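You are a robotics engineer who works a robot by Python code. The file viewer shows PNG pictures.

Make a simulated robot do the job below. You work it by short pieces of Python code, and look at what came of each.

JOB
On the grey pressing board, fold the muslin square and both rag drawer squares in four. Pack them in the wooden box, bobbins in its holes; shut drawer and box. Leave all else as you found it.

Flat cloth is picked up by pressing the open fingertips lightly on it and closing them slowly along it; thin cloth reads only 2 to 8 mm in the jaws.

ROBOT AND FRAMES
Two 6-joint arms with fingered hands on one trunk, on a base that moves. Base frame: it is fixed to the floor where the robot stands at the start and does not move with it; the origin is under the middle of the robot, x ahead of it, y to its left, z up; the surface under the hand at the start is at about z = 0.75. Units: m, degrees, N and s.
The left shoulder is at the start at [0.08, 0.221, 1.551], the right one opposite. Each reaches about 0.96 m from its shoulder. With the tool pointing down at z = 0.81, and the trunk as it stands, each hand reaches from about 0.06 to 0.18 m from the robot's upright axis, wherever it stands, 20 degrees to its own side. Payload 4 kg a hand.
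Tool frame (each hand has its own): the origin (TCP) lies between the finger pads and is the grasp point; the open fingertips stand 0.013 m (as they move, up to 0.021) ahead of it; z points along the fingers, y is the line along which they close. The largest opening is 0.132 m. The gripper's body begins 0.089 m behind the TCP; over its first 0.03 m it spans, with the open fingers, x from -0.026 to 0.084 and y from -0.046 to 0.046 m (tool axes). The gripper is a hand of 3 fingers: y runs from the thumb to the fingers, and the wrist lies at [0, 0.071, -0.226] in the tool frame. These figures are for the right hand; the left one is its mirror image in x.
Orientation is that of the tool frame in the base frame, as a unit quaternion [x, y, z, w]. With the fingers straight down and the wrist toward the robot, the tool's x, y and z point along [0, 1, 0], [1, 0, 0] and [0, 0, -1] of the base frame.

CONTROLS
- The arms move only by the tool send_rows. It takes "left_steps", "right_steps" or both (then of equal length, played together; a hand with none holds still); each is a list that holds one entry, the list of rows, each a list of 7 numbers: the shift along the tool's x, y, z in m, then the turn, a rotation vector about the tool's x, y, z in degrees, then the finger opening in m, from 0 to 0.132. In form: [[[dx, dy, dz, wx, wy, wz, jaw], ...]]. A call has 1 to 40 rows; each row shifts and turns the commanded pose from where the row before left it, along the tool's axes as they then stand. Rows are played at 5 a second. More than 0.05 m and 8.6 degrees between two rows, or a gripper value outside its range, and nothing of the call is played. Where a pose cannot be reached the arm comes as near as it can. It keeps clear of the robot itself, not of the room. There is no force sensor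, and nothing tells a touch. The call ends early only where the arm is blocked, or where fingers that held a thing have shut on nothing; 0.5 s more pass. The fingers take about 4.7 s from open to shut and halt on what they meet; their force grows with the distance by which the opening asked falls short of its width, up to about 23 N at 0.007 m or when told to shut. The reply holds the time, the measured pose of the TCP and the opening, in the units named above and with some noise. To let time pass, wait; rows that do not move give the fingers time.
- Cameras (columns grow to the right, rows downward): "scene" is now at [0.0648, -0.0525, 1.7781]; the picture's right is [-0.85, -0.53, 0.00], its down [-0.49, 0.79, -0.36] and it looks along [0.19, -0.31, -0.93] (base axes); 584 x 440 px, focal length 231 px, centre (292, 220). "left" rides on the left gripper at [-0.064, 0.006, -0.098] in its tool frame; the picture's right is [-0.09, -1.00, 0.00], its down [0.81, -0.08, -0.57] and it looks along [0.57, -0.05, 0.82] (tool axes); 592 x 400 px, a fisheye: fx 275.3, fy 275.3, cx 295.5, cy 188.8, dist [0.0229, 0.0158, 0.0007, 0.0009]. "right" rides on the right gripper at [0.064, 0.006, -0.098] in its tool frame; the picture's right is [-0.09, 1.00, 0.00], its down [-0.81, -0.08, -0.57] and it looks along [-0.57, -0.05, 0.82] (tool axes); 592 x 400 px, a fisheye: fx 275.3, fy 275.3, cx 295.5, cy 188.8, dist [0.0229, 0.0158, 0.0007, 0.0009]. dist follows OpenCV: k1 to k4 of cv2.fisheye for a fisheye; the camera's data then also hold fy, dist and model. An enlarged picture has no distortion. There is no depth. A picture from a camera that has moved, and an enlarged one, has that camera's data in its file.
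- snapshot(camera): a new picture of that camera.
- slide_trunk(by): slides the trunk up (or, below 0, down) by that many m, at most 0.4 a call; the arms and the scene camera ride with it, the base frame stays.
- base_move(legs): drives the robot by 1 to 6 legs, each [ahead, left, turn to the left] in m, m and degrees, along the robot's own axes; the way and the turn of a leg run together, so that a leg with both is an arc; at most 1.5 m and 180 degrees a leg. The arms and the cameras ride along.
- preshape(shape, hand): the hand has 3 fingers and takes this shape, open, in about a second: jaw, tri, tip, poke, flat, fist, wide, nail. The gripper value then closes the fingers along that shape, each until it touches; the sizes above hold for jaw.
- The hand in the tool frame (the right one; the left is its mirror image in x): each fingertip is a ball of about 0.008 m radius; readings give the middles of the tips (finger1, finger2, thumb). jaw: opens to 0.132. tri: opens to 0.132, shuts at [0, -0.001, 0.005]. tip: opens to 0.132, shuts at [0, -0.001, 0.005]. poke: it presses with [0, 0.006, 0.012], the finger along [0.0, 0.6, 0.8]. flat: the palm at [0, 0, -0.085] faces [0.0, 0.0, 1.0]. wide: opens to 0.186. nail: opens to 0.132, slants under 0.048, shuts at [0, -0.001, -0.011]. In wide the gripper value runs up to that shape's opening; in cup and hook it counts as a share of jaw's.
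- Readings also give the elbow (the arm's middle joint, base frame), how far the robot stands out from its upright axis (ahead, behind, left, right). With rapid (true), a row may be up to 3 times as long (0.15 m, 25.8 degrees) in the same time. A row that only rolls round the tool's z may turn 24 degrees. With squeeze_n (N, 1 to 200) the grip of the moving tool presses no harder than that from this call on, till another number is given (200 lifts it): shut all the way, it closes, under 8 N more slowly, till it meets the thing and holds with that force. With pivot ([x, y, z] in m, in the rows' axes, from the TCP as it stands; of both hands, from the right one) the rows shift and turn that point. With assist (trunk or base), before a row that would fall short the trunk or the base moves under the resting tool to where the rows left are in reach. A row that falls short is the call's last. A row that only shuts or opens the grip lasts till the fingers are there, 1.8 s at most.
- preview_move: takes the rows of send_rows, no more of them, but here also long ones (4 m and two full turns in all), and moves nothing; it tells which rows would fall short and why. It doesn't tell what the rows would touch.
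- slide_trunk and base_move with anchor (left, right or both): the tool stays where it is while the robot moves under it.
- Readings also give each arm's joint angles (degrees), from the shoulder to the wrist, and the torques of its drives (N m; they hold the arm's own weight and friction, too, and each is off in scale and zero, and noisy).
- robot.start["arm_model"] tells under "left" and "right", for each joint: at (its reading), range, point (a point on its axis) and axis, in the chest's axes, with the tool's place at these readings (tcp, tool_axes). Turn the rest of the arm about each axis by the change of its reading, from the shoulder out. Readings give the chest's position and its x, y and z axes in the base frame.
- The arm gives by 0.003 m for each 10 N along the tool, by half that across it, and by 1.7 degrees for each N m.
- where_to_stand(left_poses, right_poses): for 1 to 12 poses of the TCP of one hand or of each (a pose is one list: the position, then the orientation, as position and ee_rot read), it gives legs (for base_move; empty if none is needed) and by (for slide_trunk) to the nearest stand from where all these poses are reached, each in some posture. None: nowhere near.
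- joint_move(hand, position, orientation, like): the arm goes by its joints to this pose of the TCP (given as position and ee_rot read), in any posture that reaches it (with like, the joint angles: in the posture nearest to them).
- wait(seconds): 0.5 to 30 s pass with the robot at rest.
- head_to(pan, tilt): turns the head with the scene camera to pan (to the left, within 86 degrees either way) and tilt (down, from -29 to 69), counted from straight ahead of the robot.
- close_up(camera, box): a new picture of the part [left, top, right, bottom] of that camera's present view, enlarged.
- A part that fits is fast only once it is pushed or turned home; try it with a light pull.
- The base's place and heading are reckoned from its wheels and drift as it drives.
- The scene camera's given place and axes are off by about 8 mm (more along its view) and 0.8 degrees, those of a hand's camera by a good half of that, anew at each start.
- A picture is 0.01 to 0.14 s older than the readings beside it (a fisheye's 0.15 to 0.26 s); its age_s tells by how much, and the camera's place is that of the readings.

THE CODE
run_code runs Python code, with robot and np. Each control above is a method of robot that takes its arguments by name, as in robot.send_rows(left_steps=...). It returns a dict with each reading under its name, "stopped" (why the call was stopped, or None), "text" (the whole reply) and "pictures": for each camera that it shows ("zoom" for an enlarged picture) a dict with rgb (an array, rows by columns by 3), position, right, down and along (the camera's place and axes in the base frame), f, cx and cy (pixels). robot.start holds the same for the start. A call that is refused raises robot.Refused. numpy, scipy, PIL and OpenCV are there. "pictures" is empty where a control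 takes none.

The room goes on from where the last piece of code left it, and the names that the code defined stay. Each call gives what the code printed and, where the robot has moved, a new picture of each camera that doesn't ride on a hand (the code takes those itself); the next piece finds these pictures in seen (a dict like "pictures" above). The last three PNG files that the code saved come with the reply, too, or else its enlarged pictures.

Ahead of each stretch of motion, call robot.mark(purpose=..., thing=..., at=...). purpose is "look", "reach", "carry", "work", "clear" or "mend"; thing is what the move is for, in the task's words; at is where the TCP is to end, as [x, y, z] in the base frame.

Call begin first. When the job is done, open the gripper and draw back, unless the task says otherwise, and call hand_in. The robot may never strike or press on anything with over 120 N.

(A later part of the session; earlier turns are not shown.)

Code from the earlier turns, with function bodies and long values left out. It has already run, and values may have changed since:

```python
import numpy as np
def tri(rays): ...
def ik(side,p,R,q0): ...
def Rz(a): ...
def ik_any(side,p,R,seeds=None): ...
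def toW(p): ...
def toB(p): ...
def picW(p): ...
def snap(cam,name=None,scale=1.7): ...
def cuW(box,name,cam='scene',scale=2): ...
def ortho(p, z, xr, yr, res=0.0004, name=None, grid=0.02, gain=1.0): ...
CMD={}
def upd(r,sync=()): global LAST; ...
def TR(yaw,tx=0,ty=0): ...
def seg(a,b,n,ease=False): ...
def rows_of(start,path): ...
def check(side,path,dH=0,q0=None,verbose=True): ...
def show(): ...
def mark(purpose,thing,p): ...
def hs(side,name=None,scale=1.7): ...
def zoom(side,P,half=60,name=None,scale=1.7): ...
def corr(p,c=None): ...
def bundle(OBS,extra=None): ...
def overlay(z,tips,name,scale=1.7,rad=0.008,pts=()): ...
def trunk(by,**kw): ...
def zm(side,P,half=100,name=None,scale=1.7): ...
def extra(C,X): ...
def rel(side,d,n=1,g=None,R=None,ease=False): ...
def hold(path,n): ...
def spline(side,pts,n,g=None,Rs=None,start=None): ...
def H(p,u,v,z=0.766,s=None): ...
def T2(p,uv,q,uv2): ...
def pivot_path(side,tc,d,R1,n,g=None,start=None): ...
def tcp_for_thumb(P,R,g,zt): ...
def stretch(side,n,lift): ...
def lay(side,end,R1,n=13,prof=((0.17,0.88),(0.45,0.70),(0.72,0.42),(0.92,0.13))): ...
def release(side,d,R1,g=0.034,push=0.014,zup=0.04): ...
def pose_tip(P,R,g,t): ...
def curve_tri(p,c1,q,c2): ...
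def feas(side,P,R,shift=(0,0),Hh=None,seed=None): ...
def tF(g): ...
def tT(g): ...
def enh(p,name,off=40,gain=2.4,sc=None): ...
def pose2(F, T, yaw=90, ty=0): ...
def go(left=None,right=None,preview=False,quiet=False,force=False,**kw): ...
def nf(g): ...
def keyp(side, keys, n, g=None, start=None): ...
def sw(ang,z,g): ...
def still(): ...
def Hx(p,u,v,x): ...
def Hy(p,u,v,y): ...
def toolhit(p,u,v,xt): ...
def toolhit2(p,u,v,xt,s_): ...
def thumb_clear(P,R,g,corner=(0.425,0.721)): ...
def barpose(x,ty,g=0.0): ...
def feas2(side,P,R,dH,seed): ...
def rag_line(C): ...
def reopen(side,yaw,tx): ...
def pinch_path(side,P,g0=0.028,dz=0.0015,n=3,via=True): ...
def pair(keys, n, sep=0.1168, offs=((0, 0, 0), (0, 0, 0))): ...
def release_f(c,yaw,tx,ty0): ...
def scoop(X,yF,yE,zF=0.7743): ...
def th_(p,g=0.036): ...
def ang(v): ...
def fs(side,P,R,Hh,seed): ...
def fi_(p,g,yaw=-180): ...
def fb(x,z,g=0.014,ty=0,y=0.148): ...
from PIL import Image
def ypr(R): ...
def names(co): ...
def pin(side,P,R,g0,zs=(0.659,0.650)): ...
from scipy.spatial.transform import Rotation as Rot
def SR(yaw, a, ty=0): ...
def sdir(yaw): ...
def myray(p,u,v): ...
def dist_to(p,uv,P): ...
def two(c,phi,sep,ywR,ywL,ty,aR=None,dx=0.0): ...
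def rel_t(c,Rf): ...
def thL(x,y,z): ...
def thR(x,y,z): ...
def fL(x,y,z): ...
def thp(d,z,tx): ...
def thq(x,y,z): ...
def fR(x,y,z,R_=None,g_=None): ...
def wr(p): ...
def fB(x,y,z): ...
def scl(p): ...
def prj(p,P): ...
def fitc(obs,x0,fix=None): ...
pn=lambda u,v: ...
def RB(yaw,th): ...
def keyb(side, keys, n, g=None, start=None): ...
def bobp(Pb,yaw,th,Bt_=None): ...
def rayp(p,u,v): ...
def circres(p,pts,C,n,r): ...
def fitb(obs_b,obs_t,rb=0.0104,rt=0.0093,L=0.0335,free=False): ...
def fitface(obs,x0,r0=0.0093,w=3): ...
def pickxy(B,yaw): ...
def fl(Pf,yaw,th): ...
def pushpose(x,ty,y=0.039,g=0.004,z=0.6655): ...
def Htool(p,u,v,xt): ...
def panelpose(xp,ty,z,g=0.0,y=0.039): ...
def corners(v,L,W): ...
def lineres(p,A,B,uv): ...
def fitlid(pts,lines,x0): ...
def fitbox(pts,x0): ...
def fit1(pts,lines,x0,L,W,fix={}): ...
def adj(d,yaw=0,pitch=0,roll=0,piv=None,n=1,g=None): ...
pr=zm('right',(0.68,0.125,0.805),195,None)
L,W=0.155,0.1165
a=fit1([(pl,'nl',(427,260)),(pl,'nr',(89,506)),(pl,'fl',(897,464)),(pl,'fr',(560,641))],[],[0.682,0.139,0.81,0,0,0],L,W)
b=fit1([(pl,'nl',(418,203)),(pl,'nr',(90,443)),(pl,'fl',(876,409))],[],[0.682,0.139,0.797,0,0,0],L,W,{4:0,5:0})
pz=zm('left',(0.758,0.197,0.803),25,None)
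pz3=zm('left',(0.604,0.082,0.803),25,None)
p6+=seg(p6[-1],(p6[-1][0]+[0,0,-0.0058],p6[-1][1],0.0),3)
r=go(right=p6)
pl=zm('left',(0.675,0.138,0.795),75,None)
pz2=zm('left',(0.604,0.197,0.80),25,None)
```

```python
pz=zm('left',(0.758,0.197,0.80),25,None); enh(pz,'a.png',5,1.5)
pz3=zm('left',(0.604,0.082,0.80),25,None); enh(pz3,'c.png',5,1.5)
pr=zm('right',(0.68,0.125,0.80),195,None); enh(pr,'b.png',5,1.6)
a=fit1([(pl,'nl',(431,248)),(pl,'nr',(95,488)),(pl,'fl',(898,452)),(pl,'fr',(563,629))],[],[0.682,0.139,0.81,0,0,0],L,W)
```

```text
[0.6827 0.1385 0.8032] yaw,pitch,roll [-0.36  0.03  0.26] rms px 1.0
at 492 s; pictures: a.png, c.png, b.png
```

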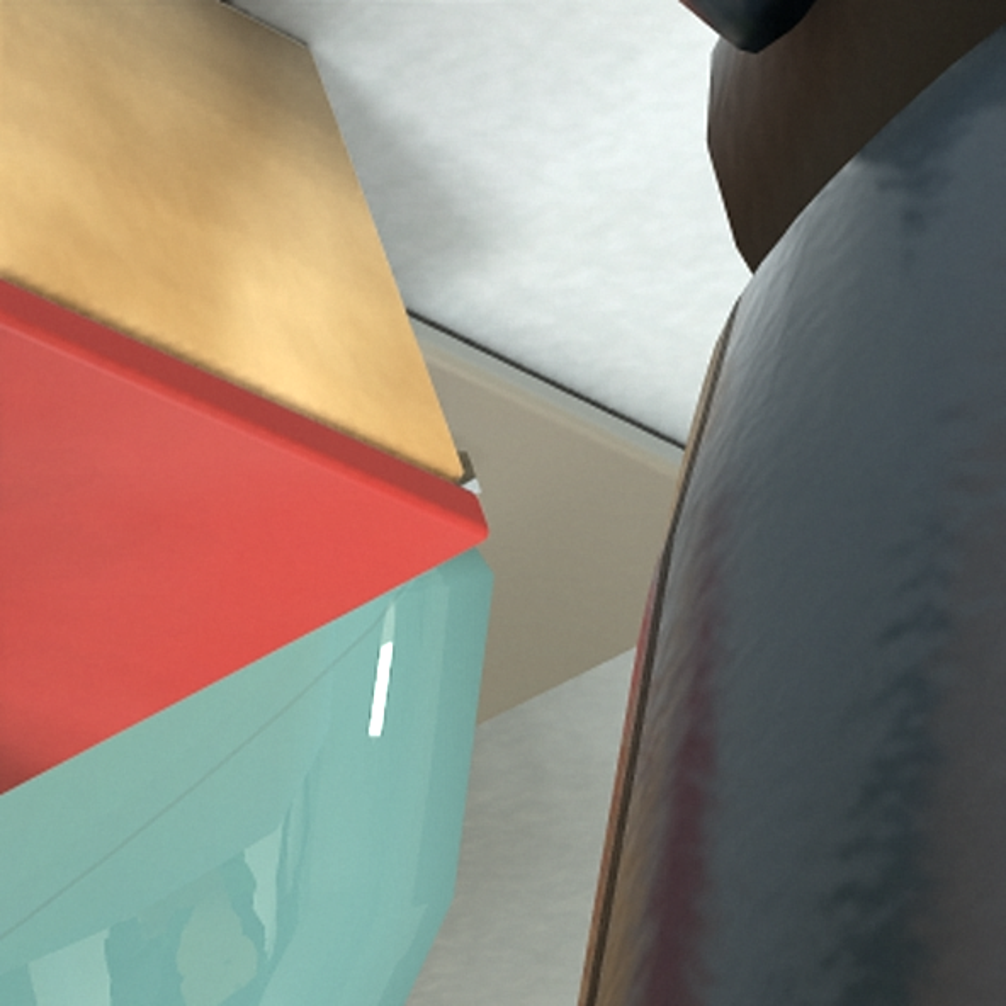

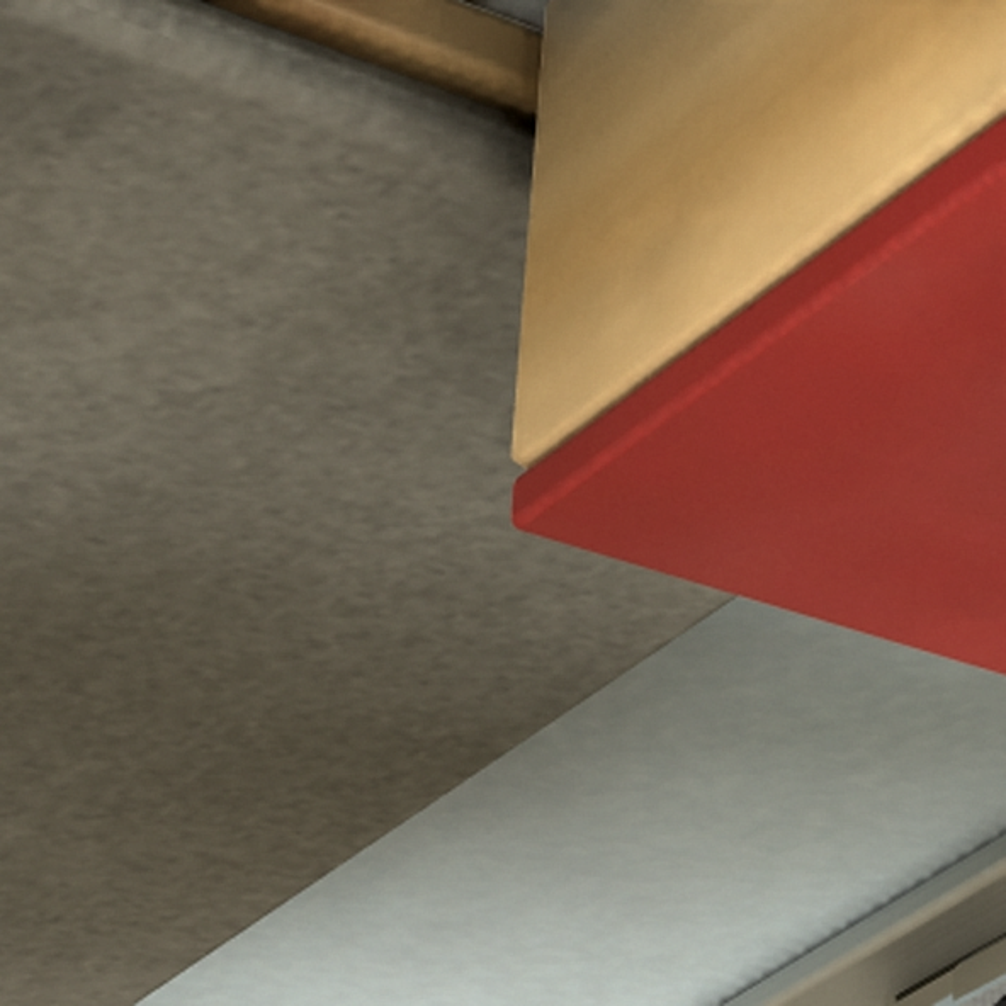

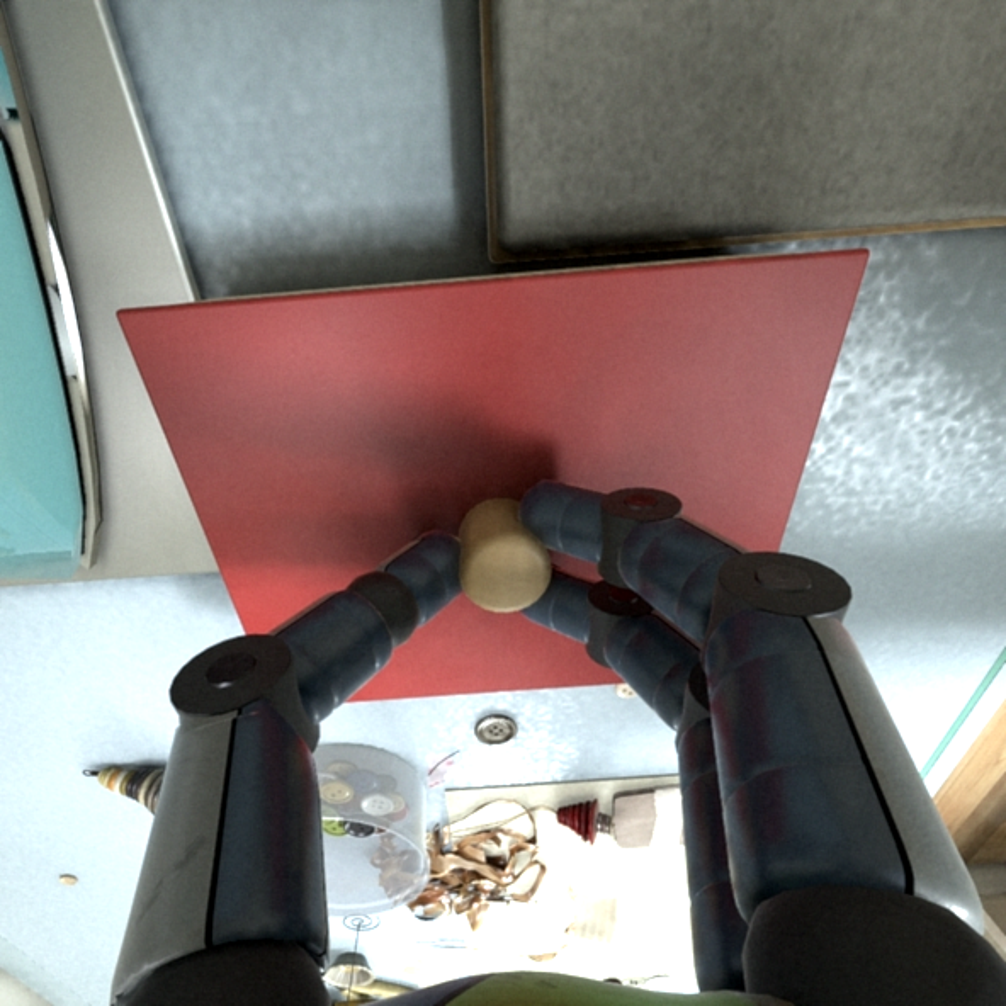

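```python
c=CMD['right']; endp=np.array([0.53,0.0,0.92])
mark('clear','box lid',endp)
p7=[(c[0]+[0,0,0.001],c[1],0.0),(c[0]+[0,0,0.001],c[1],0.030)]
q1=(c[0]+np.array([0,0,0.012]),c[1],0.034); q2=(c[0]+np.array([-0.002,-0.001,0.032]),c[1],0.039)
p7+=[q1,q2]
p7+=keyp('right',[(None,181.4,-0.6,1.7),(c[0]+[-0.02,-0.015,0.065],180,0,0),((0.60,0.065,0.91),176,0,-3),(endp,172,0,-6)],9,g=0.075,start=q2)
check('right',p7)
r=go(right=p7,squeeze_n=200)
still()
pl=zm('left',(0.675,0.138,0.79),75,None); enh(pl,'b.png',5,1.5)
pr=zm('right',(0.68,0.138,0.79),80,None); enh(pr,'a.png',5,1.6)
ps=zoom('scene',(0.62,0.08,0.76),110,None); enh(ps,'c.png',5,1.4)
```

```text
right ik err 0.0000 min [ -34.   21.    0.   52.  -28.  -99. -153.] max [ -33.   49.    0.  118.  -21.  -68. -145.] end [ -33.   21.    0.  118.  -28.  -99. -153.]
t 495.7
left p [0.4792 0.3183 0.874 ] d(mm) [-0.8 -1.7 -1. ] rot [-0.1  0.1 -0. ] g 0.035 tips [[-0.012, 0.0261, 0.0054], [0.0114, 0.0263, 0.0048], [-0.0001, -0.0271, 0.0038]]
right p [0.5312 0.0002 0.9207] d(mm) [1.2 0.2 0.7] rot [-0.   0.1 -0.1] g 0.075 tips [[0.0117, 0.0445, 0.005], [-0.0115, 0.0448, 0.0047], [0.0, -0.0475, 0.0032]]
at 496 s; pictures: scene, b.png, a.png, c.png
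```

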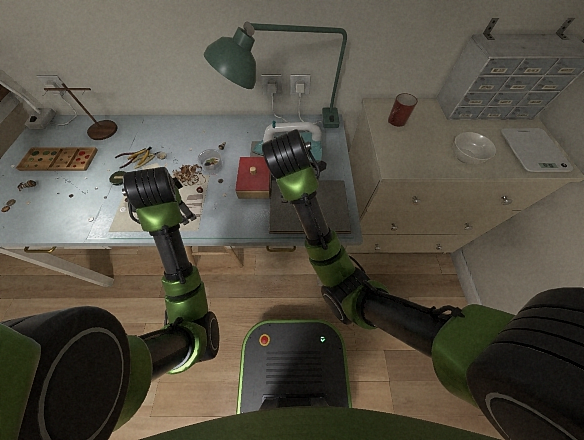

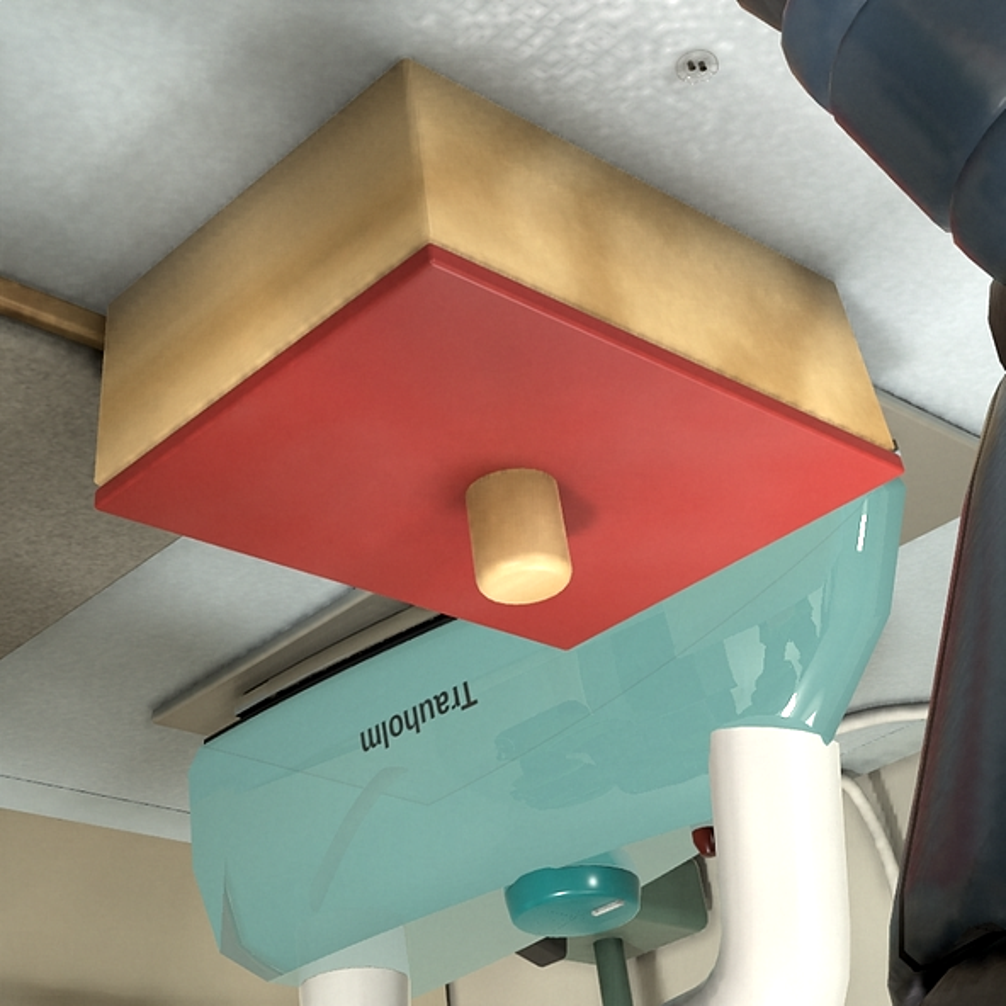

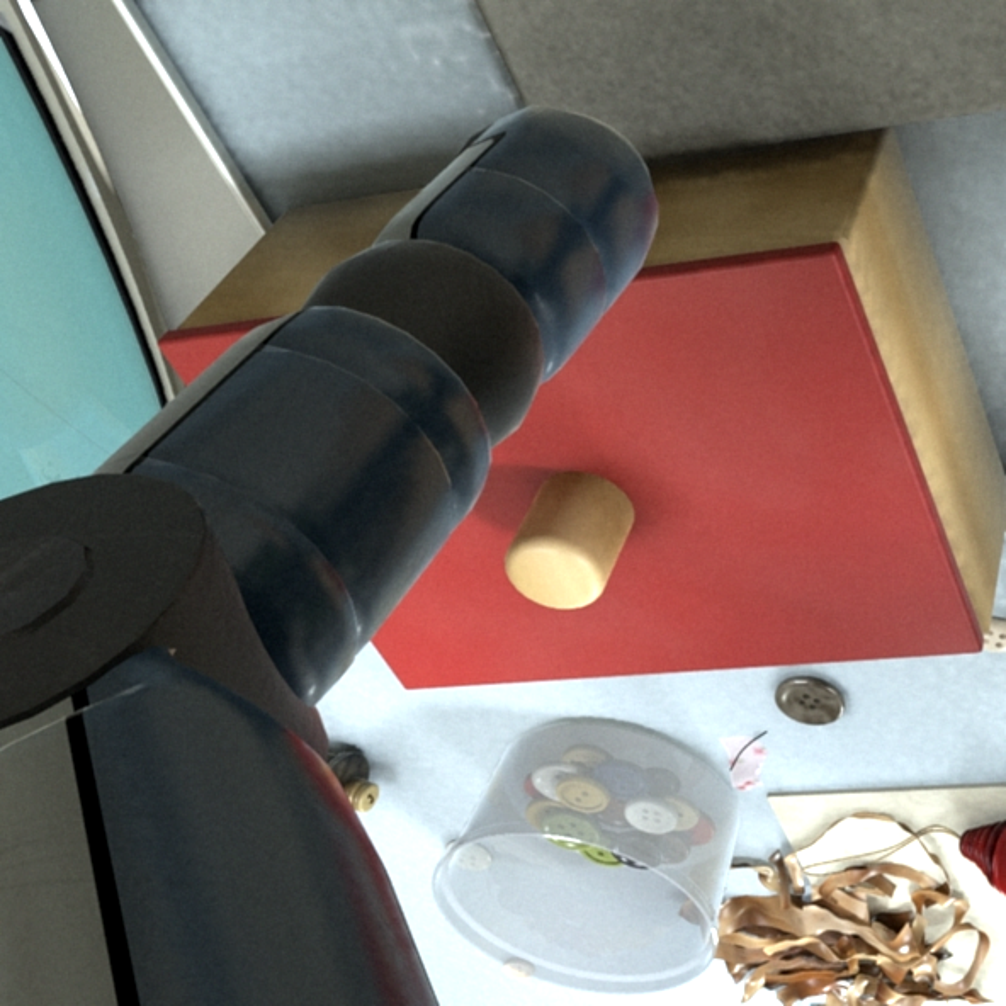

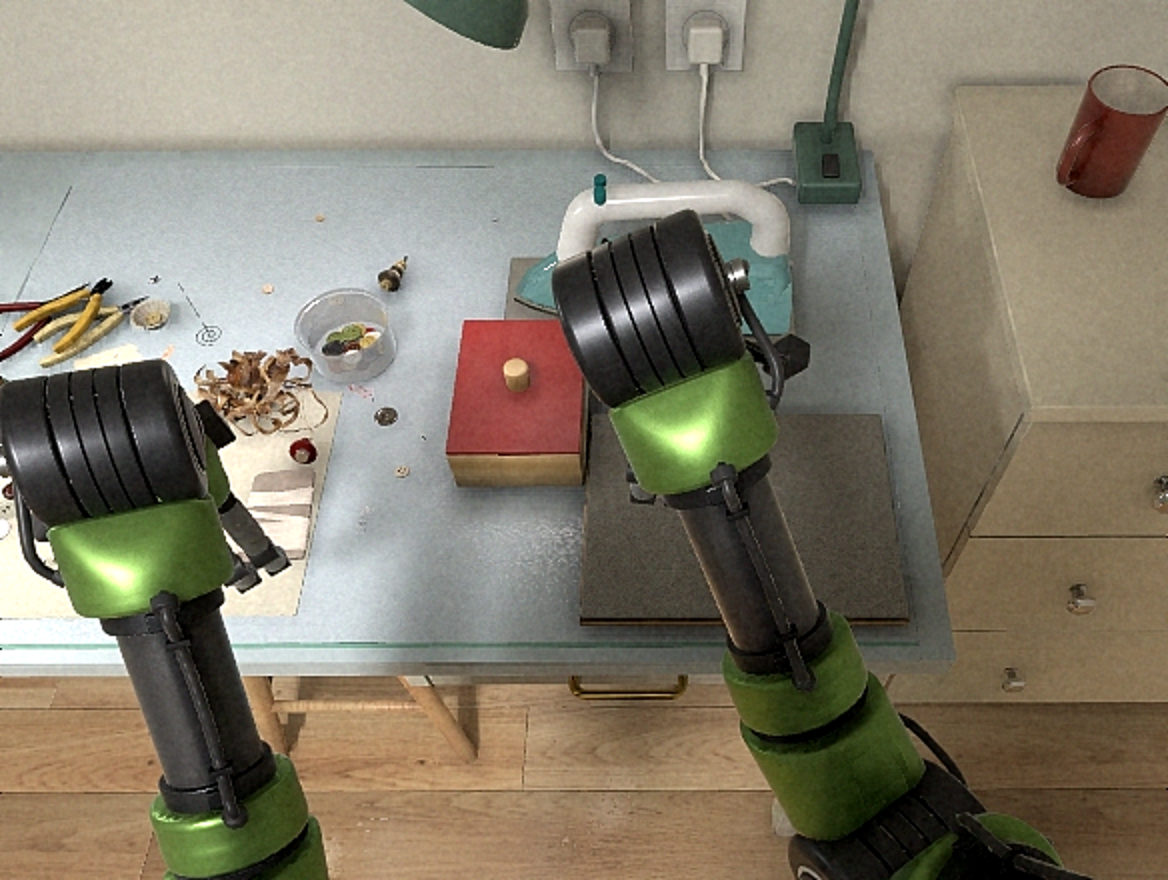

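```python
a=fit1([(pl,'nl',(432,264)),(pl,'nr',(94,508)),(pl,'fl',(904,472)),(pl,'fr',(567,651))],[],[0.682,0.139,0.81,0,0,0],L,W)
pz3=zm('left',(0.604,0.082,0.80),25,None); enh(pz3,'a.png',5,1.5)
pz=zm('right',(0.606,0.082,0.80),25,None); enh(pz,'b.png',5,1.8)
s0=np.asarray(robot.start['pictures']['scene']['rgb']); s1=np.asarray(robot.snapshot(camera='scene')['pictures']['scene']['rgb'])
Image.fromarray(np.vstack([s0,s1])).resize((876,1320),Image.BICUBIC).save('c.png')
print(H(ps,630,694,0.6675).round(4))
```

```text
[0.6835 0.1384 0.8026] yaw,pitch,roll [-0.23 -0.12  0.16] rms px 0.8
[0.4318 0.0386 0.6675]
at 496 s; pictures: a.png, b.png, c.png
```

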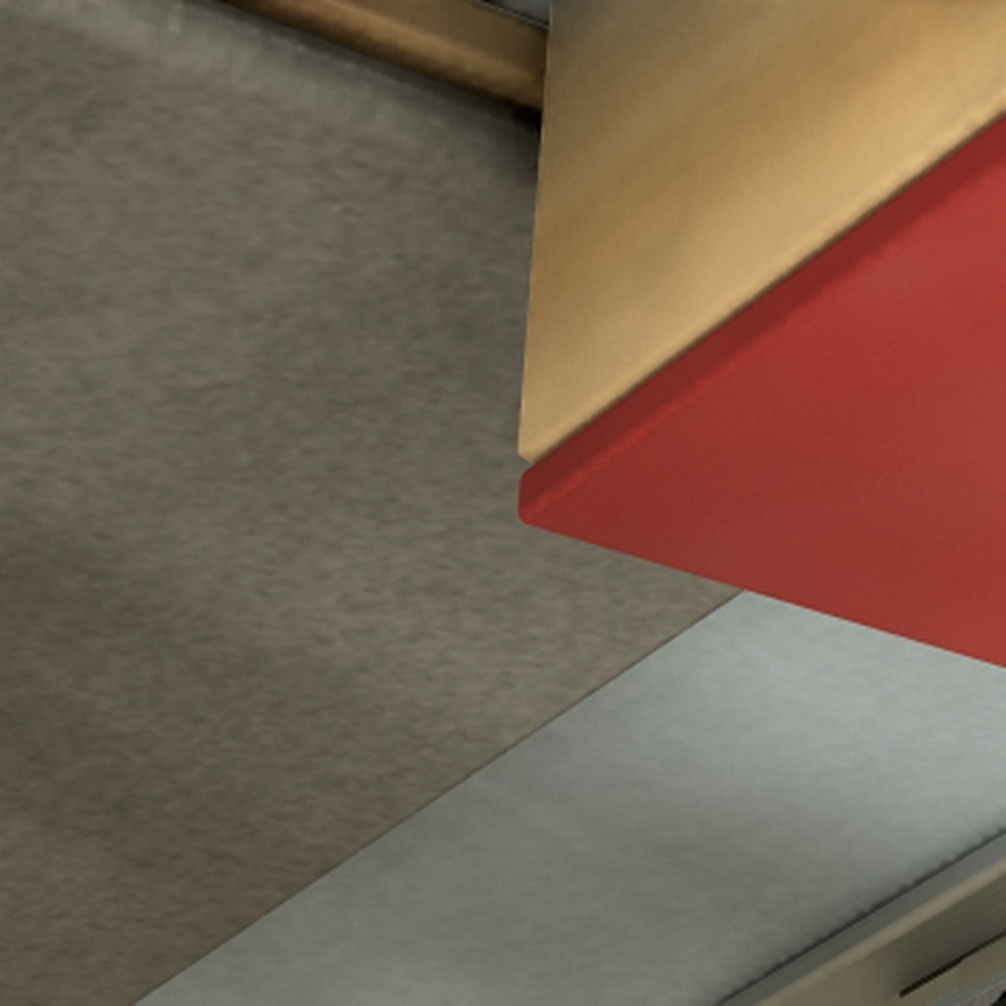

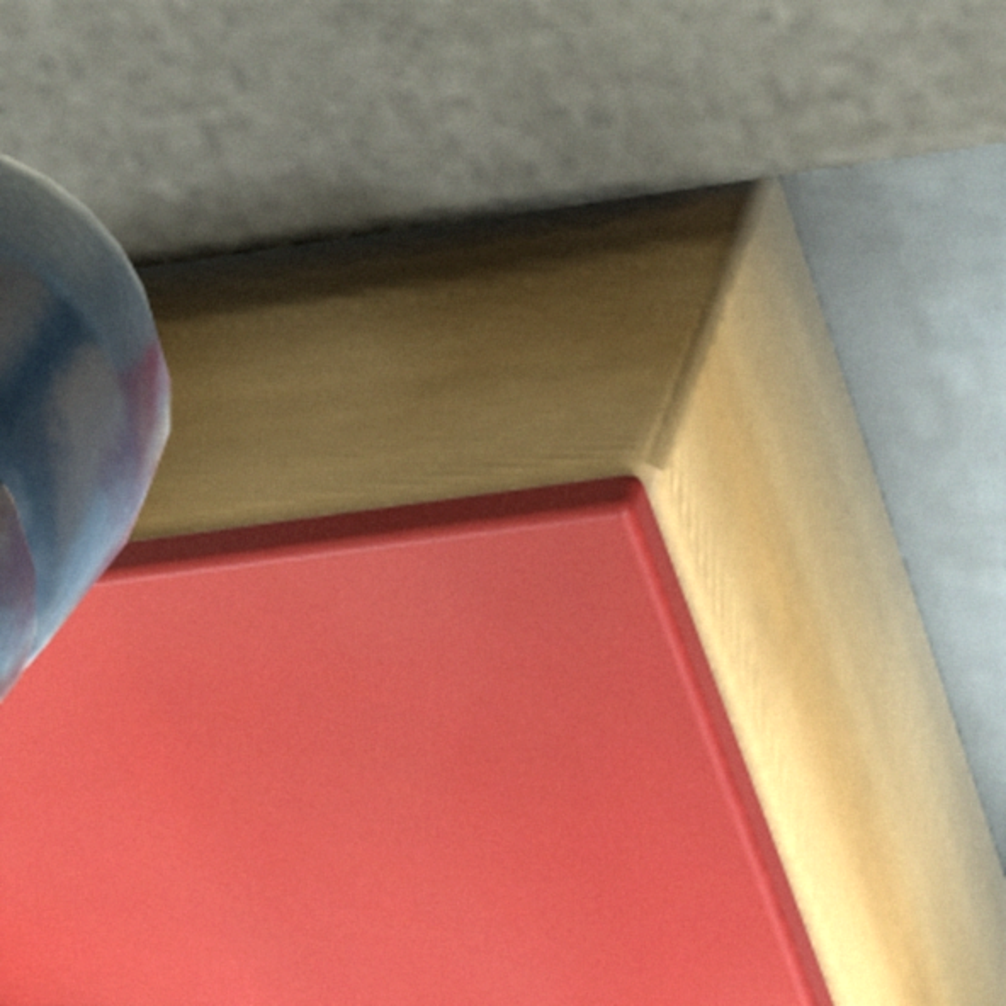

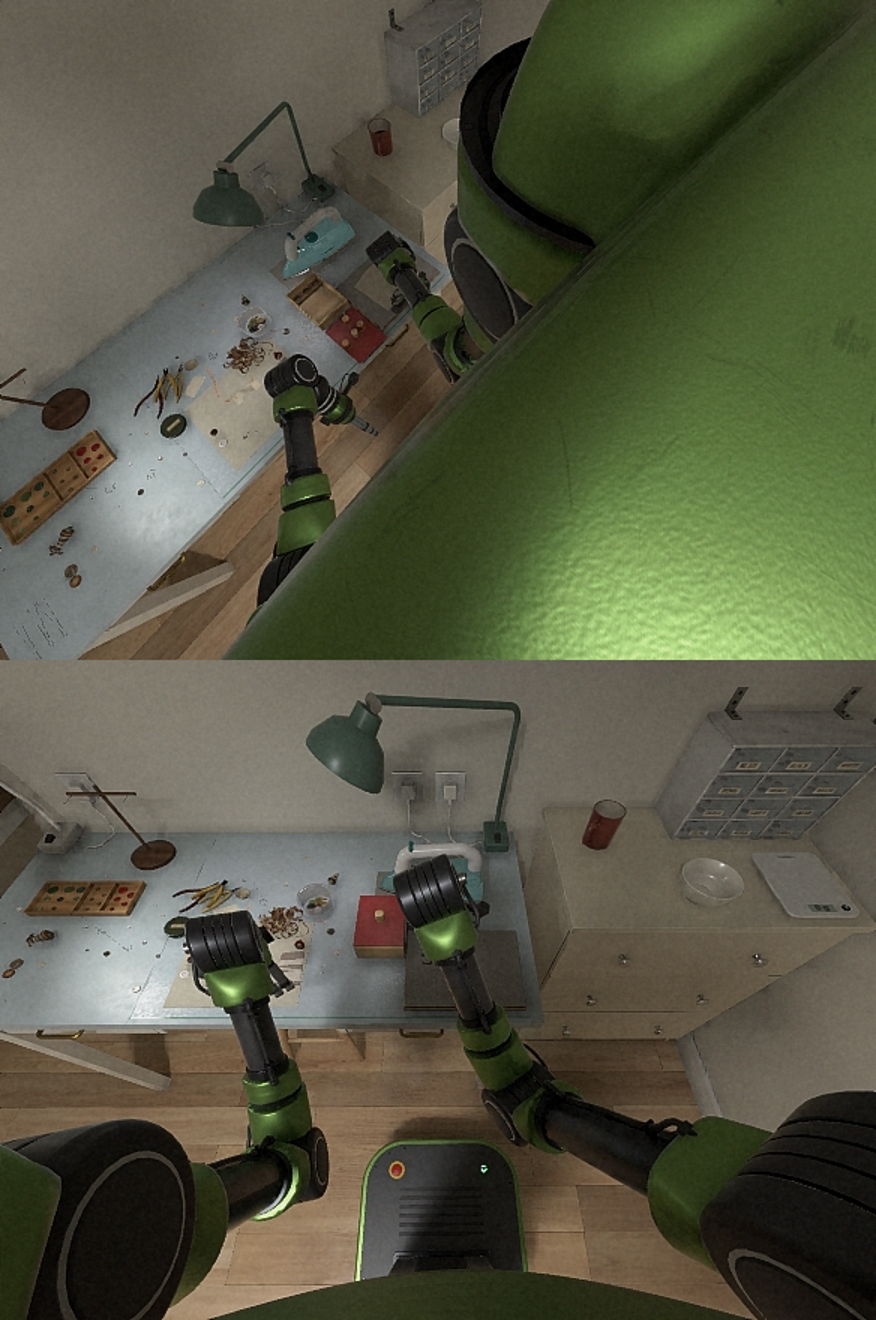

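Request:
hand_in()

```text
Handed in.
```

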